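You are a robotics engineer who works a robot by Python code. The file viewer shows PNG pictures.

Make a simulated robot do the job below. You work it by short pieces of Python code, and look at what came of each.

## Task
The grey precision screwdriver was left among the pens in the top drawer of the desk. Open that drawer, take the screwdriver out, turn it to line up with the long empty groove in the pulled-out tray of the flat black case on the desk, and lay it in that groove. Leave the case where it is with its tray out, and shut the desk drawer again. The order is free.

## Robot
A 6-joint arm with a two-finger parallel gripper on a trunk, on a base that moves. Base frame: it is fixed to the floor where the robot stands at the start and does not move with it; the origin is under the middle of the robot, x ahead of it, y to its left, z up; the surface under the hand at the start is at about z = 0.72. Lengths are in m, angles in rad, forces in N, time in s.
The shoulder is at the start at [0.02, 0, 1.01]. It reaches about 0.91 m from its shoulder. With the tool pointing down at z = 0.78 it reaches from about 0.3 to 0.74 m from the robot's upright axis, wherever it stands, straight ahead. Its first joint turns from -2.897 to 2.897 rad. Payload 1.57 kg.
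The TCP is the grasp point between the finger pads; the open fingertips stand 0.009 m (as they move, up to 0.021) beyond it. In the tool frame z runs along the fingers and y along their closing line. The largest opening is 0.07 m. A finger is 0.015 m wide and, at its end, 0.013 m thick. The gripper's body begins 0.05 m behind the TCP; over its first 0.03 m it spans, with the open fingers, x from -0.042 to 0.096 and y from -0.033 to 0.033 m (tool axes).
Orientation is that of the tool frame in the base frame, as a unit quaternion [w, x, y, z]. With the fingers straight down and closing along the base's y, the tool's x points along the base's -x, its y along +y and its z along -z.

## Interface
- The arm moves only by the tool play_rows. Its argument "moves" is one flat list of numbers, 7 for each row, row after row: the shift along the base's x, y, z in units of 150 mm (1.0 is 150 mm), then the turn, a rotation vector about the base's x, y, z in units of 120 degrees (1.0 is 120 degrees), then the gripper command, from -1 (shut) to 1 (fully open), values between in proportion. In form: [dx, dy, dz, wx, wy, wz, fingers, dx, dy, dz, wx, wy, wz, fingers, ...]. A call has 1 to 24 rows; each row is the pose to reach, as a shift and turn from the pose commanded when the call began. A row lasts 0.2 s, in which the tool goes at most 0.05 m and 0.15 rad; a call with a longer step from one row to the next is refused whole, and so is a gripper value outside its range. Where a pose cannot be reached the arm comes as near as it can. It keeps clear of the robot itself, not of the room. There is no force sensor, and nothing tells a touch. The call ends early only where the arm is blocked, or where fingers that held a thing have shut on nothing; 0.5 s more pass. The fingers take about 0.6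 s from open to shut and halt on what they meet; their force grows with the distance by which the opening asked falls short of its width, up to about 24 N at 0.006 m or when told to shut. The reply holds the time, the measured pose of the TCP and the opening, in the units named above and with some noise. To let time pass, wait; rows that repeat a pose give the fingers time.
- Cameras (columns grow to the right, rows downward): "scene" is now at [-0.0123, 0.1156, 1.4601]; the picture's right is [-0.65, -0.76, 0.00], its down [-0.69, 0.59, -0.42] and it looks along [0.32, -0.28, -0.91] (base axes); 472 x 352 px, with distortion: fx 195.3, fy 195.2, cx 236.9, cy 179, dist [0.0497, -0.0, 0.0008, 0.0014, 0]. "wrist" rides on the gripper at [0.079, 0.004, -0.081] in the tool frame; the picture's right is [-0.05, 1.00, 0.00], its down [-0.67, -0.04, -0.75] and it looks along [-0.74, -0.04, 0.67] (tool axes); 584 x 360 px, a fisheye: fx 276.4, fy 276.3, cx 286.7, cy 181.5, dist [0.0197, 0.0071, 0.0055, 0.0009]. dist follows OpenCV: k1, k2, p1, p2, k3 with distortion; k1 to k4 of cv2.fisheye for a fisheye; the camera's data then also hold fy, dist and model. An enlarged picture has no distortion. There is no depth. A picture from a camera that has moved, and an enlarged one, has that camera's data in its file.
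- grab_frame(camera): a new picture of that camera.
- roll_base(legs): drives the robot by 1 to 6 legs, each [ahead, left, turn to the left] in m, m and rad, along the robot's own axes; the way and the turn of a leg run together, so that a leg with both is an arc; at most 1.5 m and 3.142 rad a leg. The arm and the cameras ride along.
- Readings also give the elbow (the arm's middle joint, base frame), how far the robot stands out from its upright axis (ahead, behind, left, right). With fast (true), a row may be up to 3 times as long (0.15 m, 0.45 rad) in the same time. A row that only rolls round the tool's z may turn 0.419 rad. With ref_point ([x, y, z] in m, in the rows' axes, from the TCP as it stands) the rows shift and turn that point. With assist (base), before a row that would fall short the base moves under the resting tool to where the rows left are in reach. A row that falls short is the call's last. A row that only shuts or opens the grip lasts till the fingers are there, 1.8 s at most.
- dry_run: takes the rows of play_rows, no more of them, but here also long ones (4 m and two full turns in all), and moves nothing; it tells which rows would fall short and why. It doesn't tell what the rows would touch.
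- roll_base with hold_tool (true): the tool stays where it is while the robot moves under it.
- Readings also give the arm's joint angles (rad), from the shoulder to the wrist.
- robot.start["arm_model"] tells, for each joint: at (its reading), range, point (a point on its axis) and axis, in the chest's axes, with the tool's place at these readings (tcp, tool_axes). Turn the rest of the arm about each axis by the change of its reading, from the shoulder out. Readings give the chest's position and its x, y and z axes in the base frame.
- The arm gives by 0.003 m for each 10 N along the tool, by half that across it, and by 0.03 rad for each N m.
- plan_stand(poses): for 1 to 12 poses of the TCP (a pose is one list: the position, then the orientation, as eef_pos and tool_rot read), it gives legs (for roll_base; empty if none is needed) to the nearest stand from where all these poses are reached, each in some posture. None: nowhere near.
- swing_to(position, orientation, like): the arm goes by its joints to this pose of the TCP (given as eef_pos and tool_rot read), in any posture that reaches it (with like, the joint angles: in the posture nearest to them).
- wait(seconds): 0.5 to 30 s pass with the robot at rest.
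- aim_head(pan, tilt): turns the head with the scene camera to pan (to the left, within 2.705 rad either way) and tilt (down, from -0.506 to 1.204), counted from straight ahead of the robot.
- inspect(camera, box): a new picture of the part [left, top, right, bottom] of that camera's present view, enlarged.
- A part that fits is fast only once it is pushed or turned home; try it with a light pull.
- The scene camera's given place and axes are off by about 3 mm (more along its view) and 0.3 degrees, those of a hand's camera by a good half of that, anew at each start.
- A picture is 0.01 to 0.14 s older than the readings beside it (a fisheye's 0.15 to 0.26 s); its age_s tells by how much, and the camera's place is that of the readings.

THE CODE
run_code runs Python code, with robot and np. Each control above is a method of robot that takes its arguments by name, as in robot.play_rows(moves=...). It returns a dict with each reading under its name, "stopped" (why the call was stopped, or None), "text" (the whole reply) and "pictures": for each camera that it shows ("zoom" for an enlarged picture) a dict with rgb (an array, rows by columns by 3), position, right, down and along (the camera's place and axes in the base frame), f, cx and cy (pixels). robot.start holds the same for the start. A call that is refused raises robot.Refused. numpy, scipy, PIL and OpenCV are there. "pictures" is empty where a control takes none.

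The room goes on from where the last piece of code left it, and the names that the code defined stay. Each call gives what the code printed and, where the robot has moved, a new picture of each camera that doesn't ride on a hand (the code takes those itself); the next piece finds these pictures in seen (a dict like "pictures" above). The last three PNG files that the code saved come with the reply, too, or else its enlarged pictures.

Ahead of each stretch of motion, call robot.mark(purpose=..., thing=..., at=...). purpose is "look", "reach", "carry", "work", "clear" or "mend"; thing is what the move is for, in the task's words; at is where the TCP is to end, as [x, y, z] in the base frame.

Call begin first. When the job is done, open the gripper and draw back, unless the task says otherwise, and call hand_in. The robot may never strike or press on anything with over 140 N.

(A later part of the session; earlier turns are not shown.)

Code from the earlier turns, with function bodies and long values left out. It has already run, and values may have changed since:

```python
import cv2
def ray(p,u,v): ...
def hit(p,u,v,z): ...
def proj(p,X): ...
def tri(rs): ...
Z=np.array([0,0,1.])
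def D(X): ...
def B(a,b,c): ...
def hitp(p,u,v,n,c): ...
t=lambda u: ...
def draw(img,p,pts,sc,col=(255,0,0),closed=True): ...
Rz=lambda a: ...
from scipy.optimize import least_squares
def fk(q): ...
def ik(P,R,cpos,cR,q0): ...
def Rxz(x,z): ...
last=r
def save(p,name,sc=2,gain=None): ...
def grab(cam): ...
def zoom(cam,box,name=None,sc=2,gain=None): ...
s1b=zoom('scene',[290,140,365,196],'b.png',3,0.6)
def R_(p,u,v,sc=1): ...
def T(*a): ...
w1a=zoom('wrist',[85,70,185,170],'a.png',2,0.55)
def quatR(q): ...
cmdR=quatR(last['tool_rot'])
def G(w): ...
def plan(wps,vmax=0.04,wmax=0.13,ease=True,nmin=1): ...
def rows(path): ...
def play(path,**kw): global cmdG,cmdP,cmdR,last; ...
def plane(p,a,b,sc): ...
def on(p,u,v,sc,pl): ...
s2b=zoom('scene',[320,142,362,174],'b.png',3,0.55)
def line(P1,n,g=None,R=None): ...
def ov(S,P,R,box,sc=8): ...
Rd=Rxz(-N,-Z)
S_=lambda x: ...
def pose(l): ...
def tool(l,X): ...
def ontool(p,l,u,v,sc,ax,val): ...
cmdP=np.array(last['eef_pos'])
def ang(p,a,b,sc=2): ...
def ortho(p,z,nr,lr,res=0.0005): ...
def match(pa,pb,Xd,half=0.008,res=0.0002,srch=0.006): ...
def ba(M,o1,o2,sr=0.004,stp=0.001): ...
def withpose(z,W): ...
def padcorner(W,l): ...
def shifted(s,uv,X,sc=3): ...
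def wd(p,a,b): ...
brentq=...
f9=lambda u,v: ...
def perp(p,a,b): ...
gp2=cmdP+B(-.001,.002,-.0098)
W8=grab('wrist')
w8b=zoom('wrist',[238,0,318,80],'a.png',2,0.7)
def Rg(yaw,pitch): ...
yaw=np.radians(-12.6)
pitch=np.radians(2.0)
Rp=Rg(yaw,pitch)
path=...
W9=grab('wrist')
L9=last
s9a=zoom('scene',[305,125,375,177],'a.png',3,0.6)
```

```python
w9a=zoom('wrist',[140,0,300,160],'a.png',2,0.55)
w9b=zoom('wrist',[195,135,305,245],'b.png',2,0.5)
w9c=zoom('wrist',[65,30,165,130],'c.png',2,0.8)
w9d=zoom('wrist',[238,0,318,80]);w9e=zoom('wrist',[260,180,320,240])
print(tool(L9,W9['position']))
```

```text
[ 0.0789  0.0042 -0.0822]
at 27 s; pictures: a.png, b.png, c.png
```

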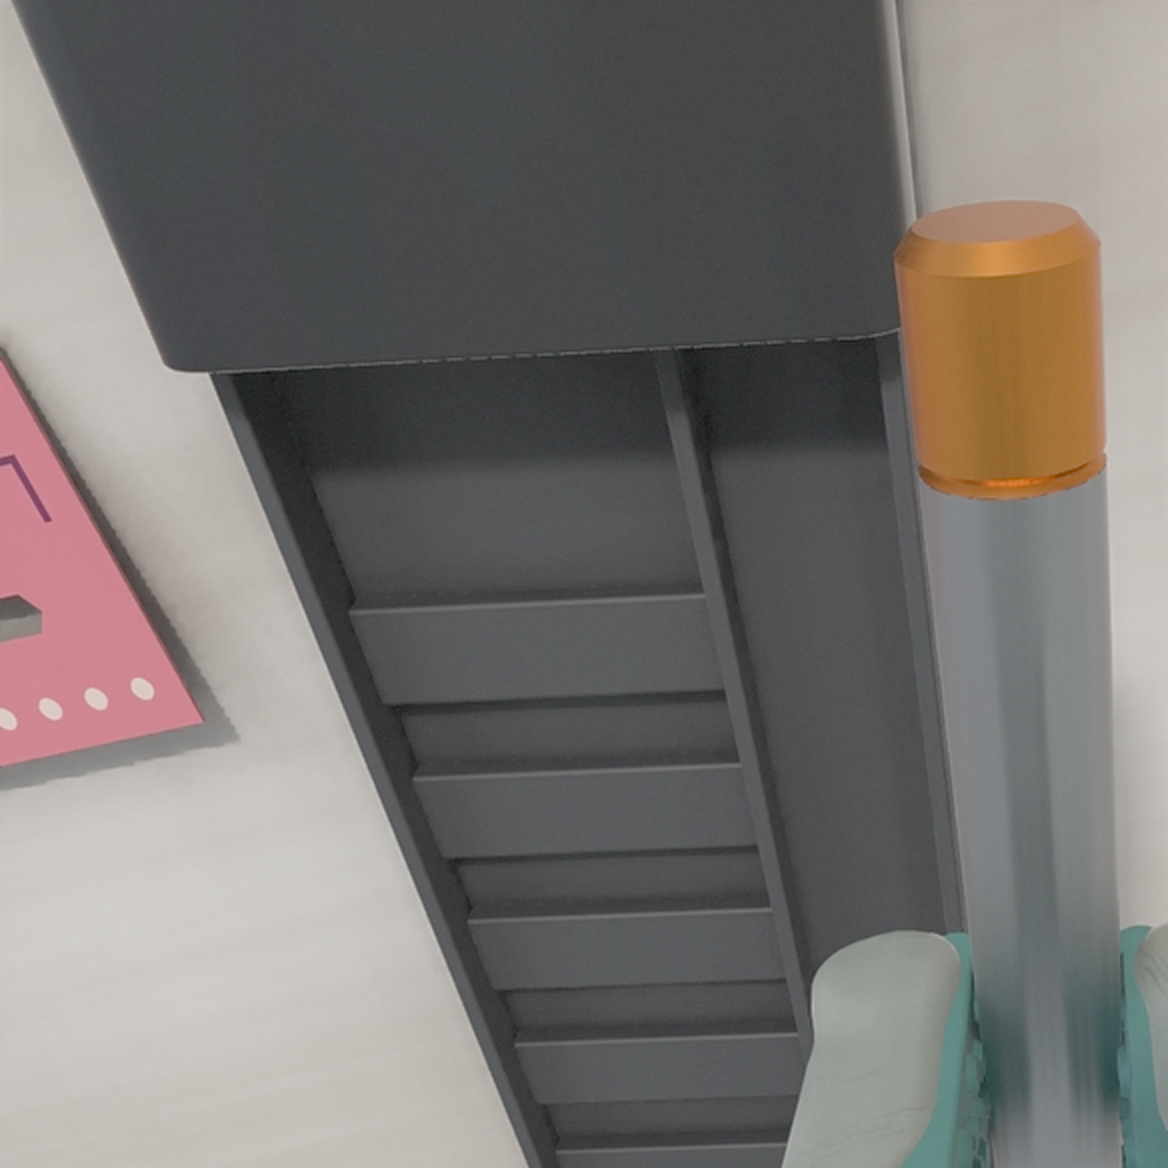

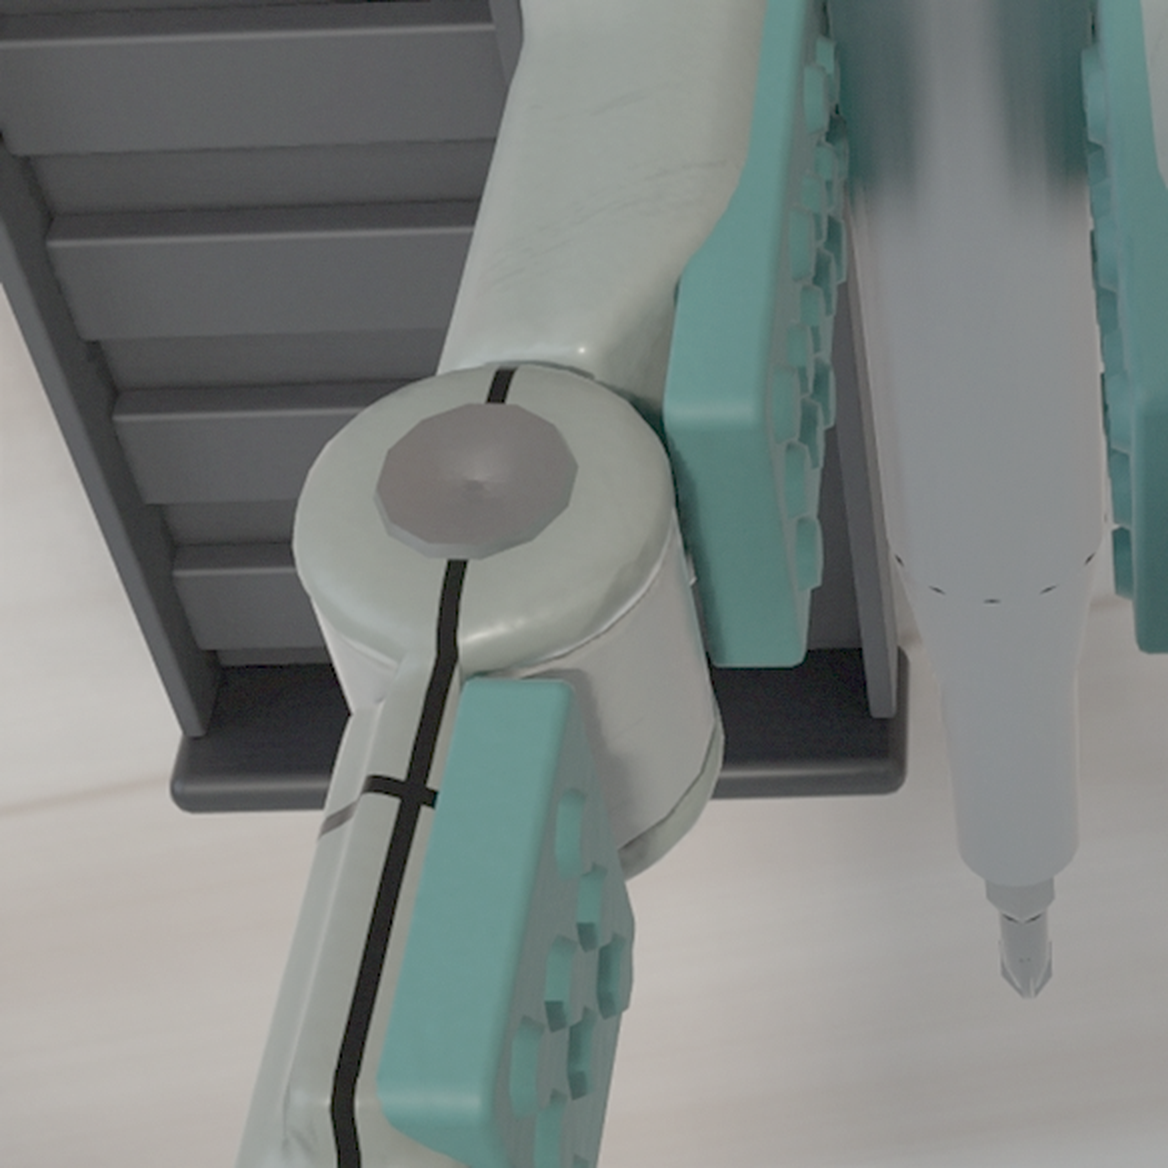

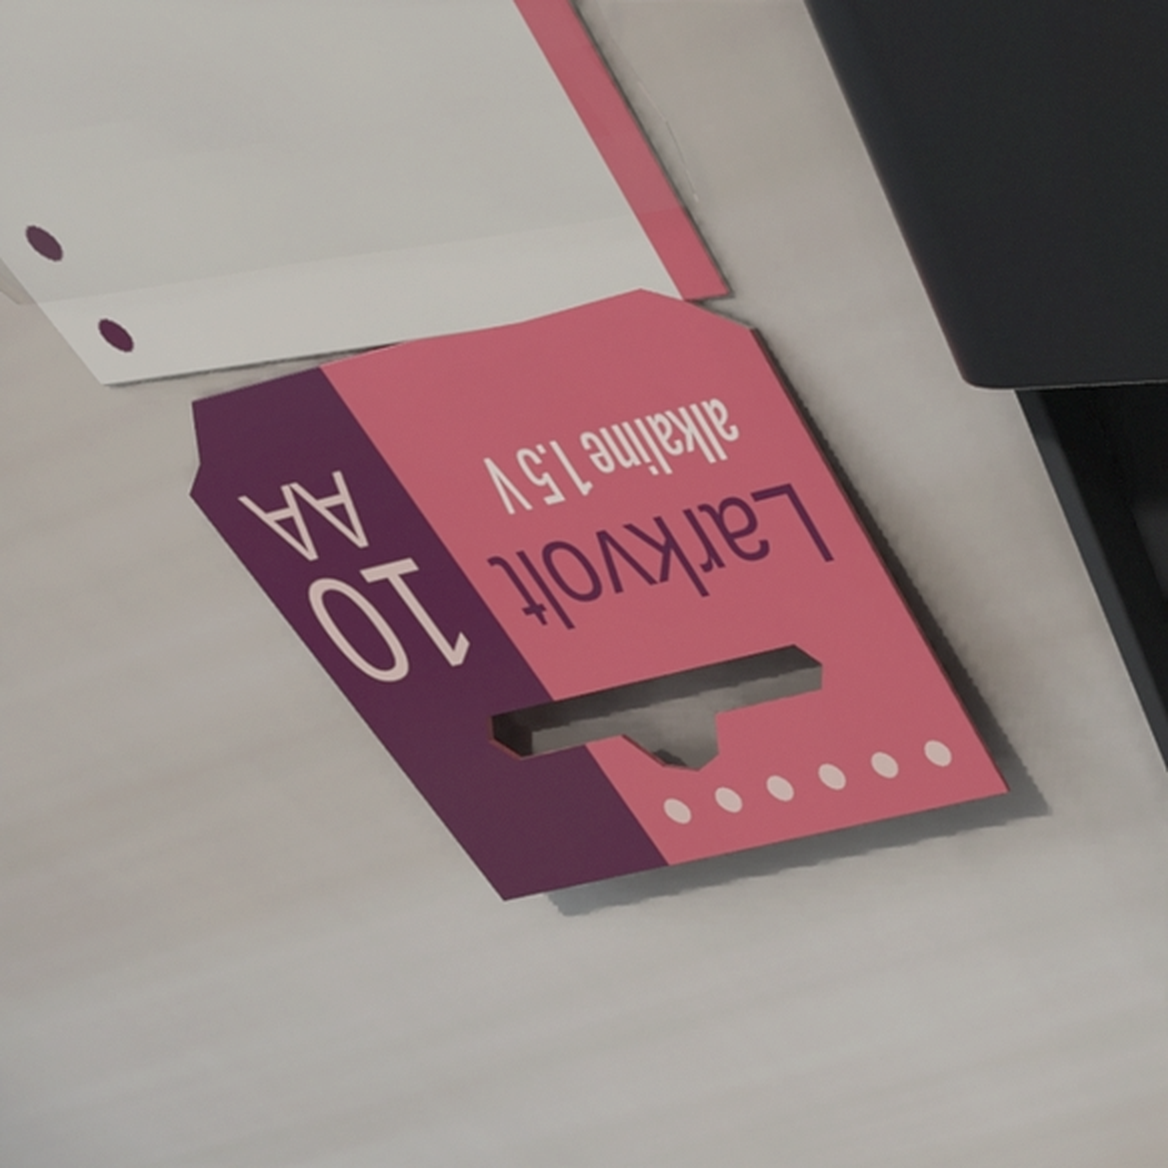

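```python
pts={}
for nm,a_ in [('outer end',[(w1a,714,1020,2),(w9b,881,717,2)]),('right end',[(w1a,410,874,2),(w9b,195,736,2)]),('card',[(w1a,501,423,2),(w9c,1009,793,2)]),('card2',[(w1a,108,235,2),(w9c,504,900,2)]),('dot1',[(w1a,474,389,2),(w9c,937,753,2)]),('dot6',[(w1a,282,296,2),(w9c,678,811,2)]),('rib',[(w1a,648,462,2),(w9a,351,611,2)])]:
    X,e=T(*a_);pts[nm]=X;print(nm,D(X),e)
plS=plane(w1a,(700,413),(1000,605),2)
print('sleeve',D(on(w9a,300,367,2,plS)),D(on(w9a,780,343,2,plS)))
for zz in (.724,.727,.73,.733):
    n_=lambda p,a,b,sc:np.linalg.norm(on(p,*a,sc,(Z,zz))-on(p,*b,sc,(Z,zz)))*1000
    print(zz,'tray width',round(n_(w1a,(714,1020),(410,874),2),2),round(n_(s2b,(926,177),(1238,452),3),2),round(n_(w9b,(881,717),(195,736),2),2),
      'end-card2',[round(1000*np.linalg.norm(on(p,*a,2,(Z,zz))-on(q,*b,2,(Z,zz-.008))),1) for p,a,q,b in [(w1a,(714,1020),w1a,(108,235)),(w9b,(881,717),w9c,(504,900))]])
# screwdriver in hand
print('img shift',cv2.phaseCorrelate(w8b['rgb'][60:400,170:410,0].astype(float)-w8b['rgb'][60:400,170:410,2],w9d['rgb'][60:400,170:410,0].astype(float)-w9d['rgb'][60:400,170:410,2]))
o=W9['position']
def bywidth(p,a,b,dia):
    d1=R_(p,*a,2)[1];d2=R_(p,*b,2)[1];m=(d1+d2);m/=np.linalg.norm(m);return p['position']+m*dia/2/np.sin(np.arccos(d1@d2)/2)
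capc=bywidth(w9d,(363,276),(777,243),.011);print('cap ring',D(capc),tool(L9,capc))
dcap=R_(w9d,565,202,2)[1];cap=o+dcap*(capc[2]-o[2])/dcap[2]
dt=R_(w9e,609,915,2)[1]
for ln in(.127,.128,.129):
    tip=o+dt*brentq(lambda s_:np.linalg.norm(o+dt*s_-cap)-ln,.12,.3);print(ln,'cap',D(cap),'tip',D(tip),tool(L9,cap),tool(L9,tip))
print('shoulder',D(bywidth(w9e,(385,180),(728,170),.011)))
```

```text
outer end [ 0.8311 -0.2167  0.7192] [0.7 0.7]
right end [ 0.8103 -0.2737  0.726 ] [0.4 0.4]
card [ 0.6919 -0.2664  0.7233] [0.1 0.1]
card2 [ 0.6878 -0.3216  0.7242] [0.2 0.2]
dot1 [ 0.6868 -0.2704  0.7237] [0.4 0.4]
dot6 [ 0.685  -0.298   0.7239] [0.4 0.4]
rib [ 0.6854 -0.2435  0.7244] [0.5 0.5]
sleeve [ 0.6629 -0.2281  0.7368] [ 0.6721 -0.188   0.7368]
0.724 tray width 60.07 57.88 61.79 end-card2 [np.float64(170.2), np.float64(178.6)]
0.727 tray width 59.53 57.64 60.62 end-card2 [np.float64(168.7), np.float64(175.3)]
0.73 tray width 58.99 57.41 59.45 end-card2 [np.float64(167.2), np.float64(172.0)]
0.733 tray width 58.46 57.17 58.28 end-card2 [np.float64(165.6), np.float64(168.7)]
img shift ((0.08539161909438064, 0.6184097709344485), 0.9679113728392936)
cap ring [ 0.6612 -0.1637  0.7873] [ 0.056  -0.0007  0.0123]
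0.127 cap [ 0.66   -0.1635  0.7873] tip [ 0.784  -0.191   0.7854] [ 0.0573 -0.0007  0.0124] [-0.0697 -0.0009  0.0093]
0.128 cap [ 0.66   -0.1635  0.7873] tip [ 0.7849 -0.1912  0.7848] [ 0.0573 -0.0007  0.0124] [-0.0707 -0.001   0.0099]
0.129 cap [ 0.66   -0.1635  0.7873] tip [ 0.7859 -0.1915  0.7841] [ 0.0573 -0.0007  0.0124] [-0.0717 -0.001   0.0105]
shoulder [ 0.7414 -0.1816  0.7865]
at 27 s; pictures: none, as the robot has not moved
```

```python
uv=proj(grab('scene'),[B(.70,-.173,.785)])[0];print(uv)
s9b=zoom('scene',[uv[0]-14,uv[1]-10,uv[0]+14,uv[1]+11],'a.png',3,0.6)
w9f=zoom('wrist',[215,90,355,230],'b.png',2,0.7)
```

```text
[330.6599 147.3377]
at 27 s; pictures: a.png, b.png
```

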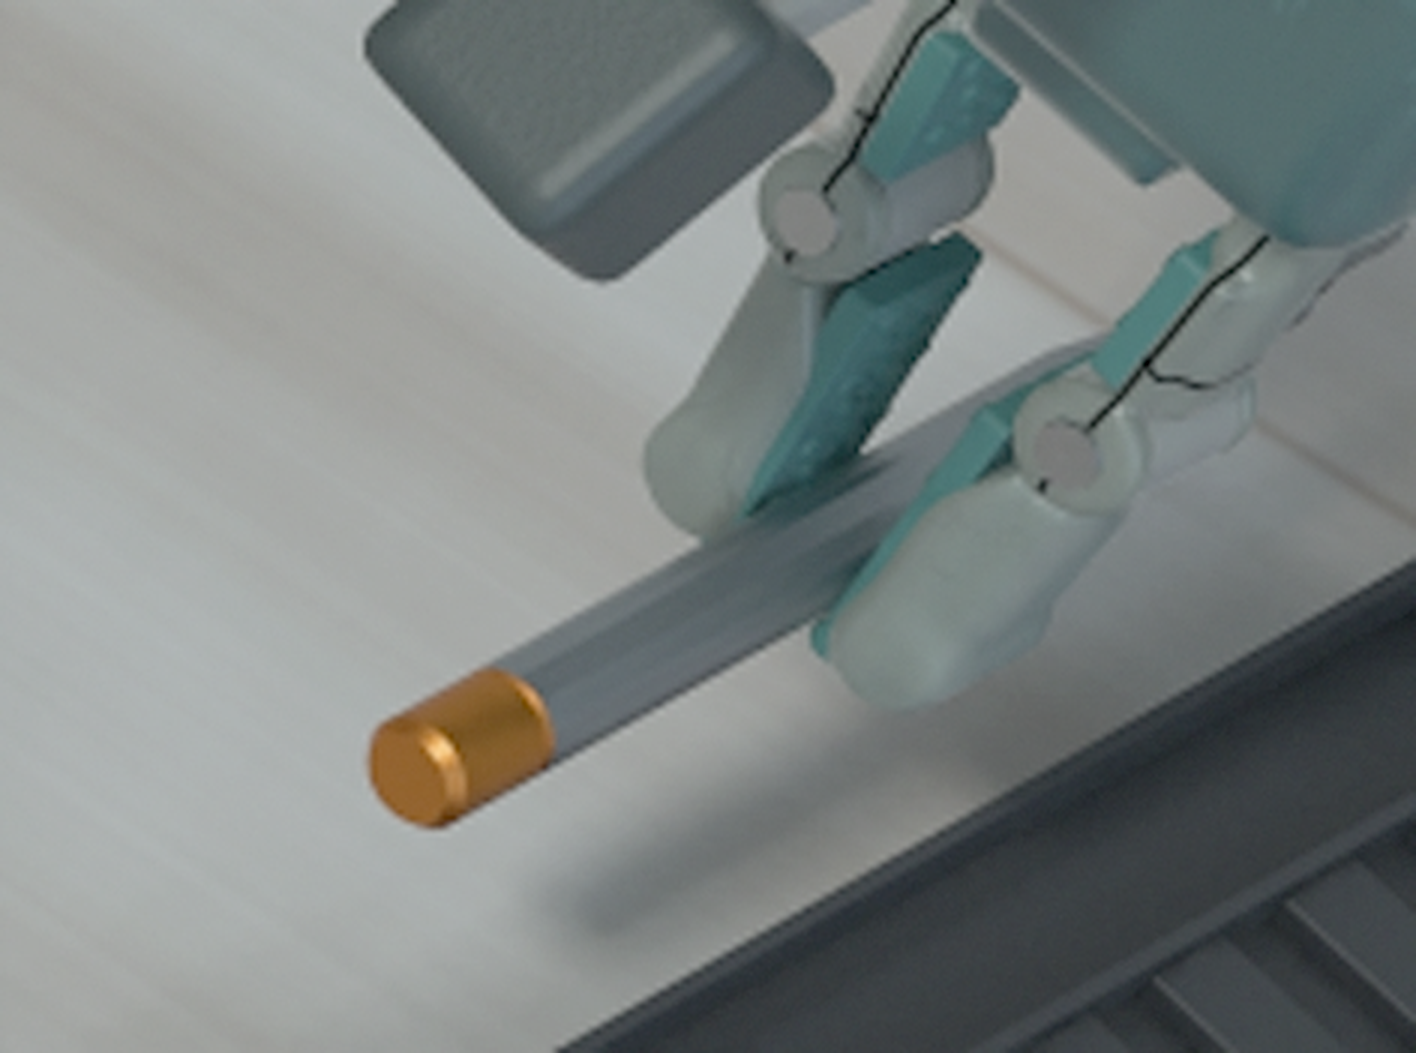

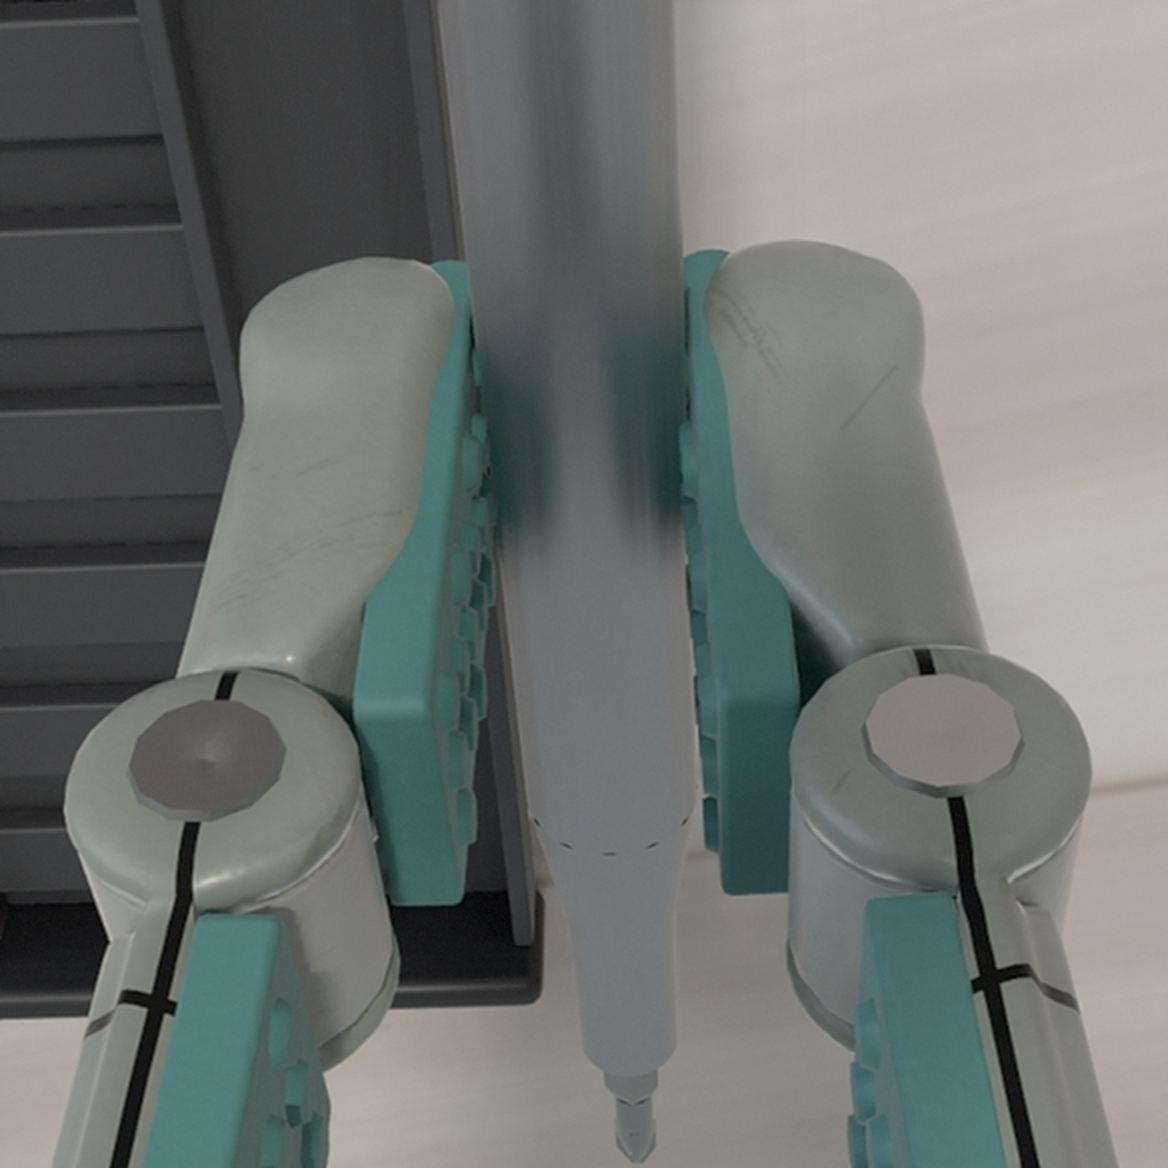

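```python
P9,R9=pose(L9)
def tie(s,w,ks,kw,R):
    # knuckle pair: same tool-x and tool-z; separation from the scene picture
    o=w['position'];d=[R_(w,*k,2)[1] for k in kw];n=R[:,2]
    def pts(t_): return [o+di*t_/(di@n) for di in d]
    def f(x):
        X=pts(x[0]);r=[]
        for k,Xi in zip(ks,X):
            os_,ds=R_(s,*k,3);v=Xi-os_-x[1]*s['right']-x[2]*s['down'];r.append(v-ds*(v@ds))
        return np.concatenate(r)*1000
    q=least_squares(f,[.065,0,0]);print('tie',q.x,q.fun.round(2),[R.T@(X-o) for X in pts(q.x[0])])
    return q.x[1]*s['right']+q.x[2]*s['down']
sh=tie(s9b,w9f,[(1066,455),(805,221)],[(208,760),(942,731)],R9)
def add(s,sh): q=dict(s);q['position']=s['position']+sh;return q
cam0=np.array([.0785,.0045,-.081])
for nm,a_ in [('cap',[(add(s9b,sh),409,774,3),(w9d,565,202,2)]),('pad',[(add(s9b,sh),820,657,3),(w9f,450,262,2)]),('card',[(add(s9a,sh),756,911,3),(w9c,1009,793,2)]),('dot',[(add(s9a,sh),762,934,3),(w9c,937,753,2)]),('rib at divider',[(add(s9a,sh),535,750,3),(w9a,704,597,2)])]:
    X,e=T(*a_);print(nm,D(X),R9.T@(X-o)+cam0,e)
plS2=plane(add(s9a,sh),(420,708),(598,888),3);print('sleeve',D(on(w9a,300,367,2,plS2)),D(on(w9a,780,343,2,plS2)))
zw=0.732
for nm,p_,uv,zz in [('outer in near',w9a,(877,345),zw),('outer out near',w9a,(896,345),zw),('outer in mid',w9a,(945,925),zw),('outer end in',w9b,(869,717),zw),('outer end out',w9b,(894,717),zw),('div in near',w9a,(677,352),zw),('div out near',w9a,(657,352),zw),('div in mid',w9a,(806,985),zw),('sleeve',w9a,(780,343),.737),('floor end',w9b,(862,647),zw-.0075)]:
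    X=on(p_,*uv,2,(Z,zz));g=B(np.cos(yaw),np.sin(yaw),0);print(nm,D(X),'s,t rel cap',round((X-cap)@g,4),round((X-cap)@np.cross(Z,g),4))
```

```text
tie [ 0.0627  0.0006 -0.0075] [-0.  0. -0.  0. -0.  0.] [array([-0.0684, -0.0207,  0.0627]), array([-0.0682,  0.0107,  0.0627])]
cap [ 0.6601 -0.1637  0.7869] [ 0.0567 -0.0006  0.0139] [0.2 0.2]
pad [ 0.7054 -0.181   0.7795] [ 0.0084 -0.0078  0.0195] [0.1 0.1]
card [ 0.6906 -0.2634  0.7276] [ 0.0032 -0.0915  0.0711] [0.2 0.2]
dot [ 0.6858 -0.2674  0.7278] [ 0.007  -0.0964  0.0711] [0.5 0.5]
rib at divider [ 0.6923 -0.206   0.7283] [ 0.0139 -0.035   0.0709] [0.1 0.1]
sleeve [ 0.6624 -0.2263  0.7405] [ 0.6713 -0.1871  0.741 ]
outer in near [ 0.6754 -0.181   0.732 ] s,t rel cap 0.0189 -0.0138
outer out near [ 0.6759 -0.1794  0.732 ] s,t rel cap 0.019 -0.0121
outer in mid [ 0.7323 -0.1939  0.732 ] s,t rel cap 0.0772 -0.014
outer end in [ 0.8171 -0.2133  0.732 ] s,t rel cap 0.1642 -0.0143
outer end out [ 0.8177 -0.2112  0.732 ] s,t rel cap 0.1643 -0.0122
div in near [ 0.6713 -0.1981  0.732 ] s,t rel cap 0.0186 -0.0313
div out near [ 0.6708 -0.1997  0.732 ] s,t rel cap 0.0185 -0.033
div in mid [ 0.7357 -0.2125  0.732 ] s,t rel cap 0.0846 -0.0313
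sleeve [ 0.6721 -0.188   0.737 ] s,t rel cap 0.0171 -0.0213
floor end [ 0.8166 -0.214   0.7245] s,t rel cap 0.1638 -0.0151
at 27 s; pictures: none, as the robot has not moved
```

```python
g=B(np.cos(yaw),np.sin(yaw),0);tt_=np.cross(Z,g)
gpt=np.array([0,0,.013])
G0=cmdP+cmdR@gpt
yaw2=np.radians(-12.85);Rp2=Rg(yaw2,np.radians(-5.0))
G1=G0+0.0245*g-0.0221*tt_-0.032*Z
P1=G1-Rp2@gpt
Pm=cmdP+(P1-cmdP)*np.array([.75,.75,.5])
robot.mark(purpose="carry",thing="grey precision screwdriver",at=(P1-0.01*Z).tolist())
play(plan([(Pm,Rg(yaw2,np.radians(-2.5)),-1),(P1,Rp2,-1)],vmax=0.015))
W10=grab('wrist');L10=last;save(W10,'w.png',2,0.6)
print(D(W10['position']-W9['position']),tool(L10,W10['position']))
s10a=zoom('scene',[316,136,364,172],'a.png',3,0.6)
```

```text
t 27.9 desk pos [ 0.7347 -0.2035  0.7672] err mm [-0.8 -1.9 -0.8] rot err [-0.001 -0.004 -0.001] w 0.0111 q [0.251, 1.026, 0.0, 1.26, -0.068, 0.777, 0.623]
[ 0.0086 -0.0246 -0.0438] [ 0.079   0.0049 -0.0791]
at 28 s; pictures: scene, w.png, a.png
```

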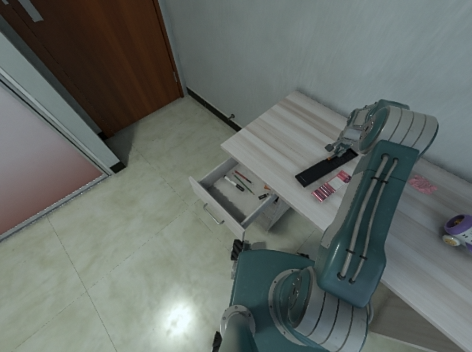

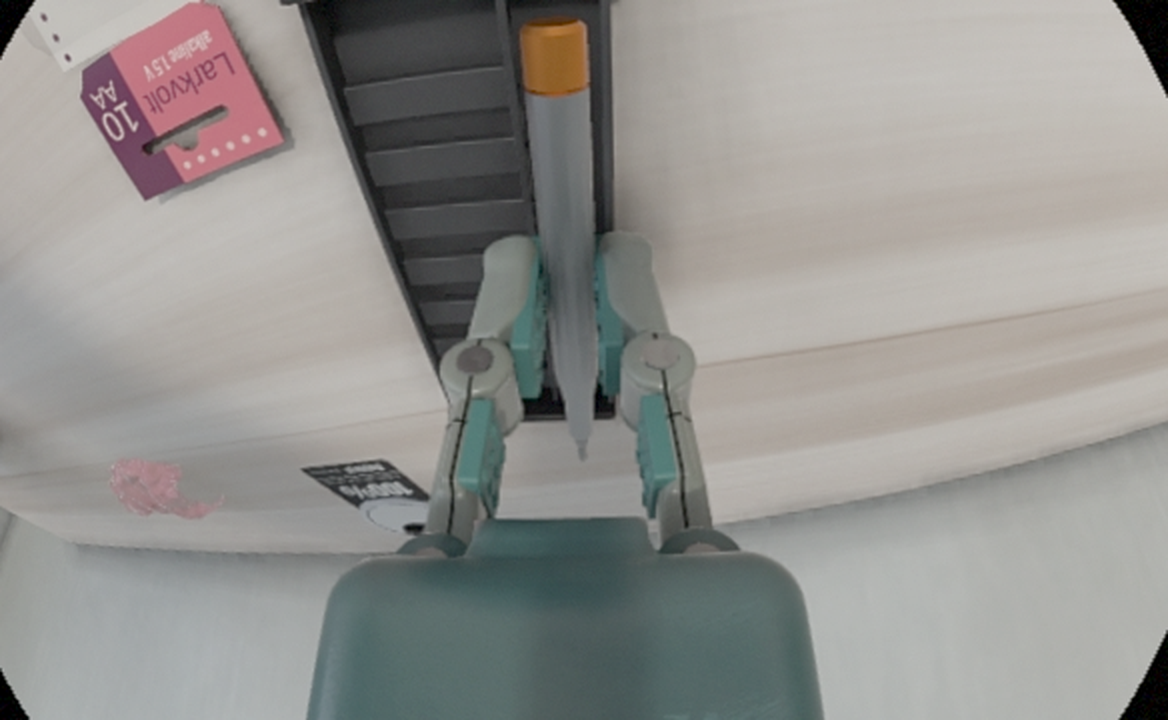

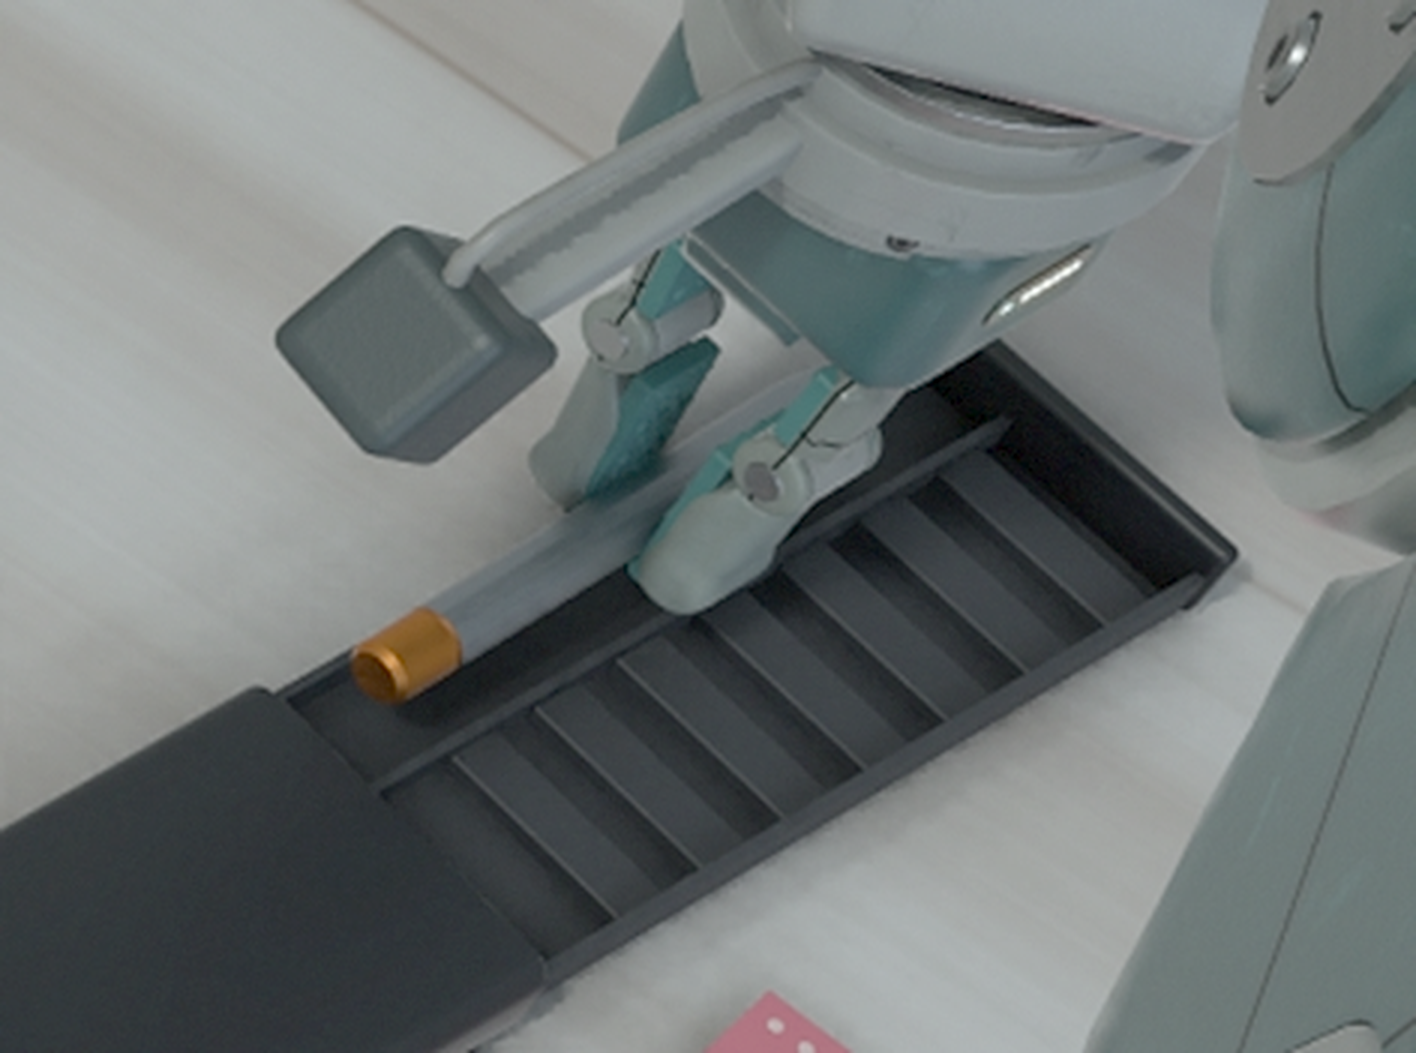

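```python
w10a=zoom('wrist',[140,0,320,130],'a.png',2,0.5)
w10b=zoom('wrist',[255,170,320,235],'b.png',2,0.45)
w10c=zoom('wrist',[35,0,150,105],'c.png',2,0.8)
```

```text
at 28 s; pictures: a.png, b.png, c.png
```

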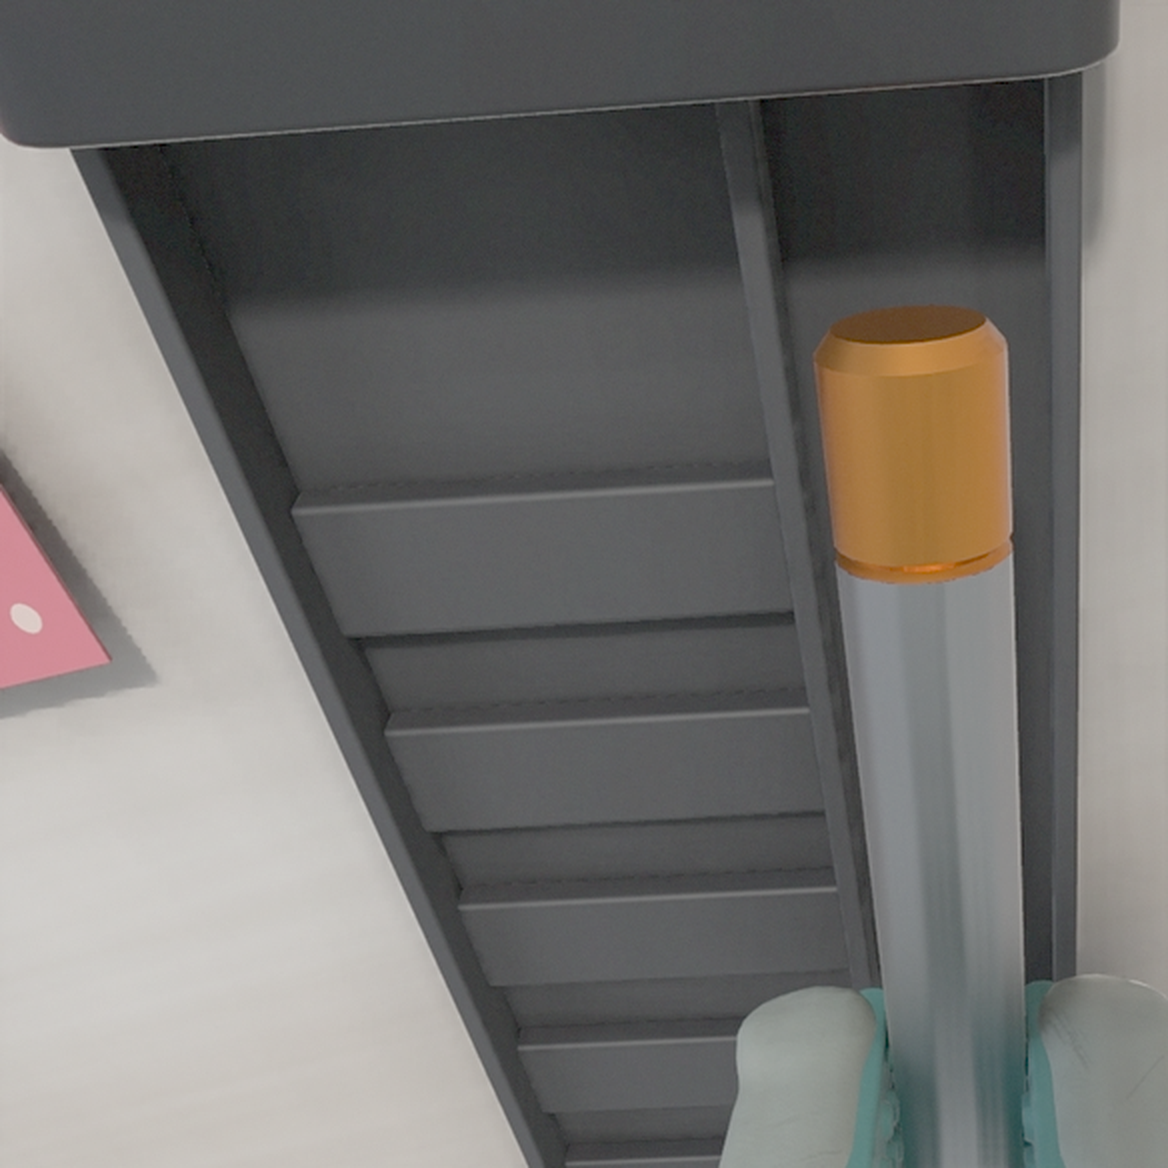

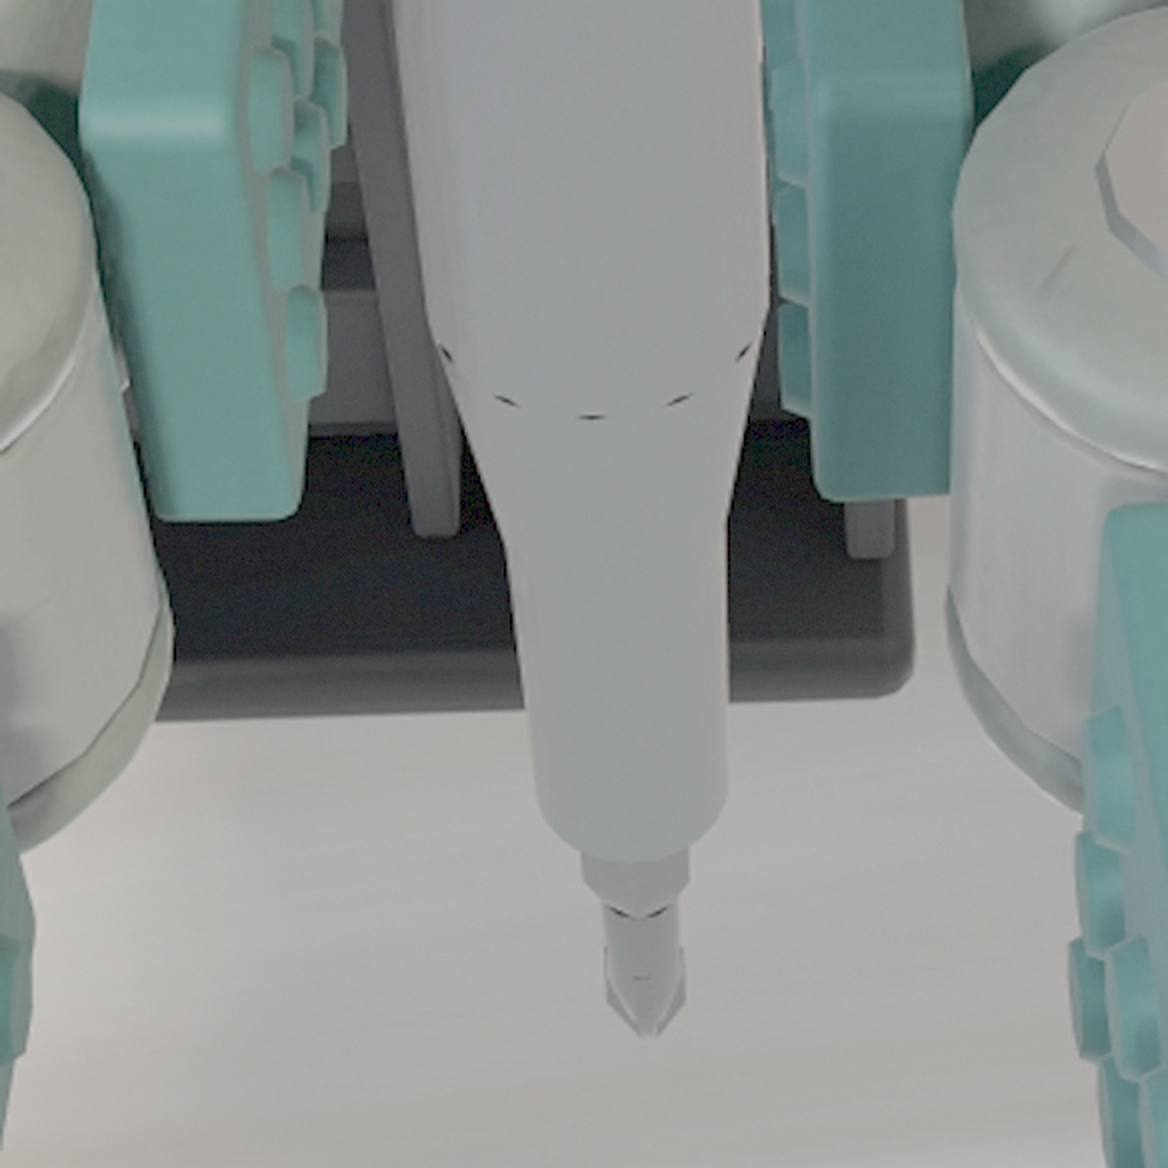

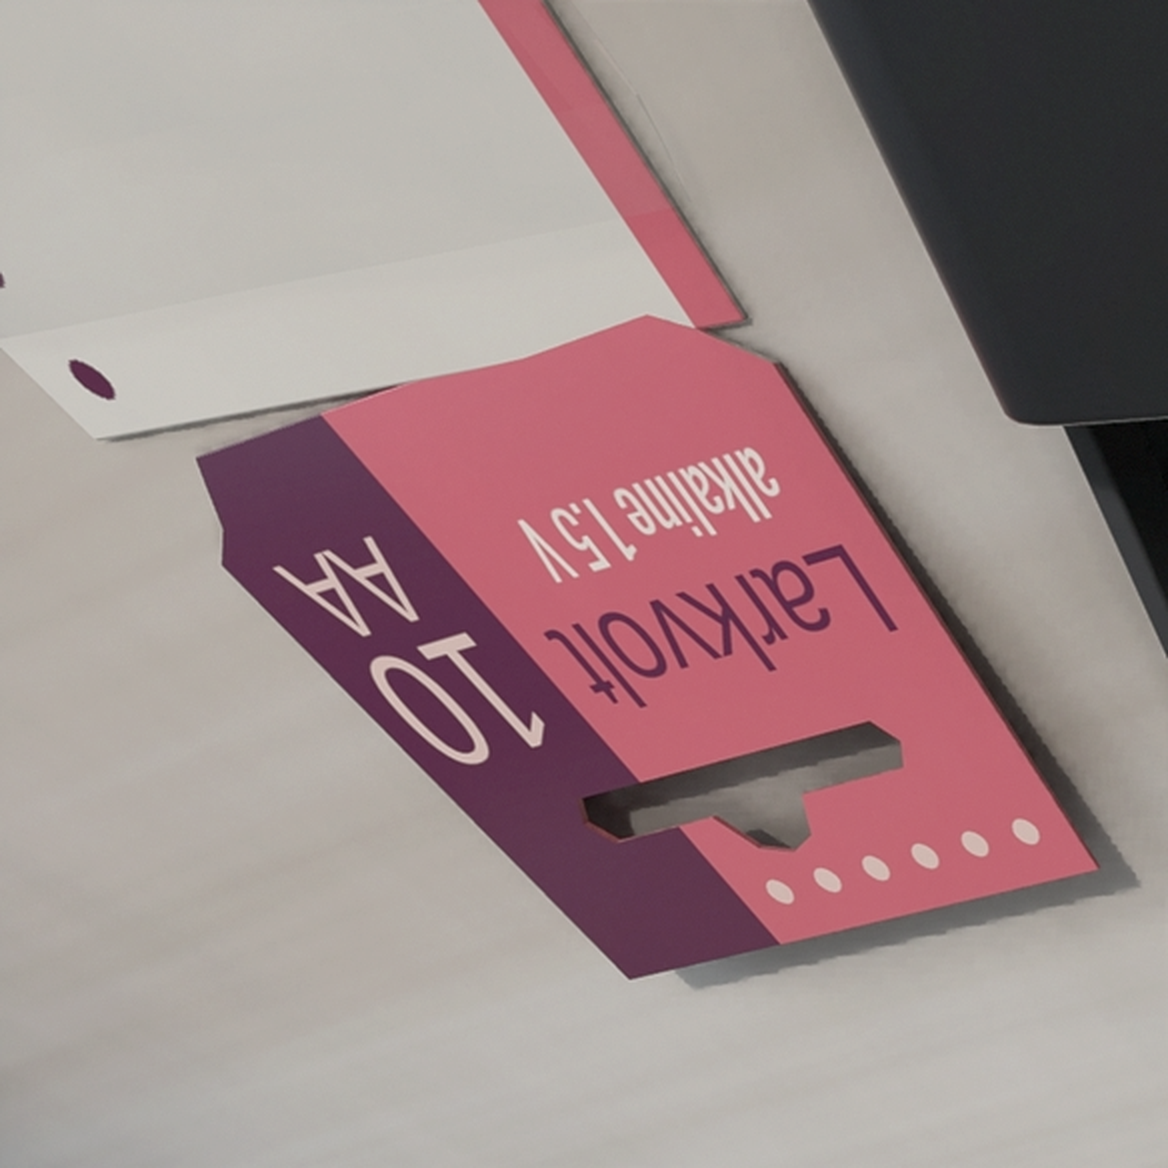

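```python
P10,R10=pose(L10);o10=W10['position']
def camR(W): return np.stack([W['right'],W['down'],W['along']],1)
mv=lambda X:o10+camR(W10)@camR(W9).T@(X-W9['position'])
tip=o+dt*brentq(lambda s_:np.linalg.norm(o+dt*s_-cap)-.128,.12,.3)
cap10,tip10=mv(cap),mv(tip)
pad10=mv(T((add(s9b,sh),820,657,3),(w9f,450,262,2))[0])
print('cap',D(cap10),'tip',D(tip10),'pad',D(pad10))
sh10=tie(s10a,withpose(w9f,W10),[(761,481),(611,340)],[(208,760),(942,731)],R10)
sc10=add(s10a,sh10)
for nm,a_ in [('cap',[(sc10,373,675,3),(w10a,908,324,2)]),('card',[(sc10,770,991,3),(w10c,1098,869,2)]),('dot',[(sc10,776,1026,3),(w10c,1026,831,2)]),('rib',[(sc10,451,757,3),(w10a,772,482,2)]),('div end',[(sc10,1003,419,3),(w10b,436,536,2)])]:
    X,e=T(*a_);print(nm,D(X),e)
plD=plane(sc10,(378,788),(1003,419),3);print('divider top',D(on(w10a,752,260,2,plD)),D(on(w10a,852,930,2,plD)))
plS3=plane(sc10,(290,702),(535,952),3);print('sleeve',D(on(w10a,300,132,2,plS3)),D(on(w10a,900,90,2,plS3)))
g2=B(np.cos(yaw2),np.sin(yaw2),0);t2=np.cross(Z,g2)
for zw in (.729,.732,.735):
    st_=lambda p,uv,z:(round(1000*(on(p,*uv,2,(Z,z))-cap10)@g2,1),round(1000*(on(p,*uv,2,(Z,z))-cap10)@t2,1))
    print(zw,'outer in',st_(w10a,(1046,85),zw),st_(w10b,(847,557),zw),'div in',st_(w10a,(749,103),zw-.0015),st_(w10b,(459,535),zw-.0015),'sleeve',st_(w10a,(900,90),zw+.006),'width',st_(w10a,(1082,80),zw)[1]-st_(w10a,(71,150),zw)[1])
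print('tip s,t',(tip10-cap10)@g2,(tip10-cap10)@t2)
print('card dist',[np.linalg.norm(on(s1b,979,563,3,(Z,.724))-on(s1b,1177,712,3,(Z,.724)))],np.linalg.norm(pts['card']-pts['card2']),[(z_,np.linalg.norm(on(w10c,1098,869,2,(Z,z_))-on(w10c,630,979,2,(Z,z_)))) for z_ in(.72,.725)])
```

```text
cap [ 0.6807 -0.1905  0.7466] tip [ 0.8046 -0.2192  0.761 ] pad [ 0.7266 -0.2086  0.7452]
tie [ 0.0615 -0.0003 -0.0071] [ 0.08 -0.03  0.08 -0.08  0.03 -0.08] [array([-0.0673, -0.02  ,  0.0615]), array([-0.0672,  0.0109,  0.0615])]
cap [ 0.6809 -0.1904  0.7455] [0.3 0.3]
card [ 0.6916 -0.2631  0.7259] [0.2 0.2]
dot [ 0.6869 -0.2671  0.7256] [0.1 0.1]
rib [ 0.6935 -0.2054  0.7265] [0.4 0.4]
div end [ 0.8101 -0.2304  0.7317] [0.4 0.4]
divider top [ 0.6799 -0.2013  0.7291] [ 0.7313 -0.2128  0.7299]
sleeve [ 0.6652 -0.2218  0.7371] [ 0.6727 -0.1886  0.7378]
0.729 outer in (np.float64(-6.0), np.float64(8.5)) (np.float64(142.8), np.float64(8.8)) div in (np.float64(-5.9), np.float64(-9.6)) (np.float64(142.0), np.float64(-9.3)) sleeve (np.float64(-7.6), np.float64(-0.0)) width 62.0
0.732 outer in (np.float64(-6.7), np.float64(8.4)) (np.float64(138.1), np.float64(8.7)) div in (np.float64(-6.5), np.float64(-9.2)) (np.float64(137.4), np.float64(-9.0)) sleeve (np.float64(-8.3), np.float64(0.1)) width 60.3
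0.735 outer in (np.float64(-7.4), np.float64(8.3)) (np.float64(133.3), np.float64(8.6)) div in (np.float64(-7.2), np.float64(-8.8)) (np.float64(132.7), np.float64(-8.6)) sleeve (np.float64(-8.9), np.float64(0.3)) width 58.599999999999994
tip s,t 0.12719586870752872 -0.00039214153487914026
card dist [np.float64(0.05411159848967111)] 0.055378189847056676 [(0.72, np.float64(0.0572941685500544)), (0.725, np.float64(0.05488279781983321))]
at 28 s; pictures: none, as the robot has not moved
```

```python
P1=cmdP-0.010*Z
robot.mark(purpose="carry",thing="grey precision screwdriver",at=P1.tolist())
play(line(P1,3))
W11=grab('wrist');L11=last
w11a=zoom('wrist',[140,0,320,130],'a.png',2,0.5)
w11b=zoom('wrist',[255,180,320,245],'b.png',2,0.45)
s11a=zoom('scene',[316,136,364,172],'c.png',3,0.6)
```

```text
t 28.9 desk pos [ 0.7351 -0.2026  0.7556] err mm [-0.4 -1.1 -2.4] rot err [-0.    -0.002 -0.001] w 0.0111 q [0.25, 1.047, 0.0, 1.25, -0.068, 0.766, 0.625]
at 29 s; pictures: scene, a.png, b.png, c.png
```

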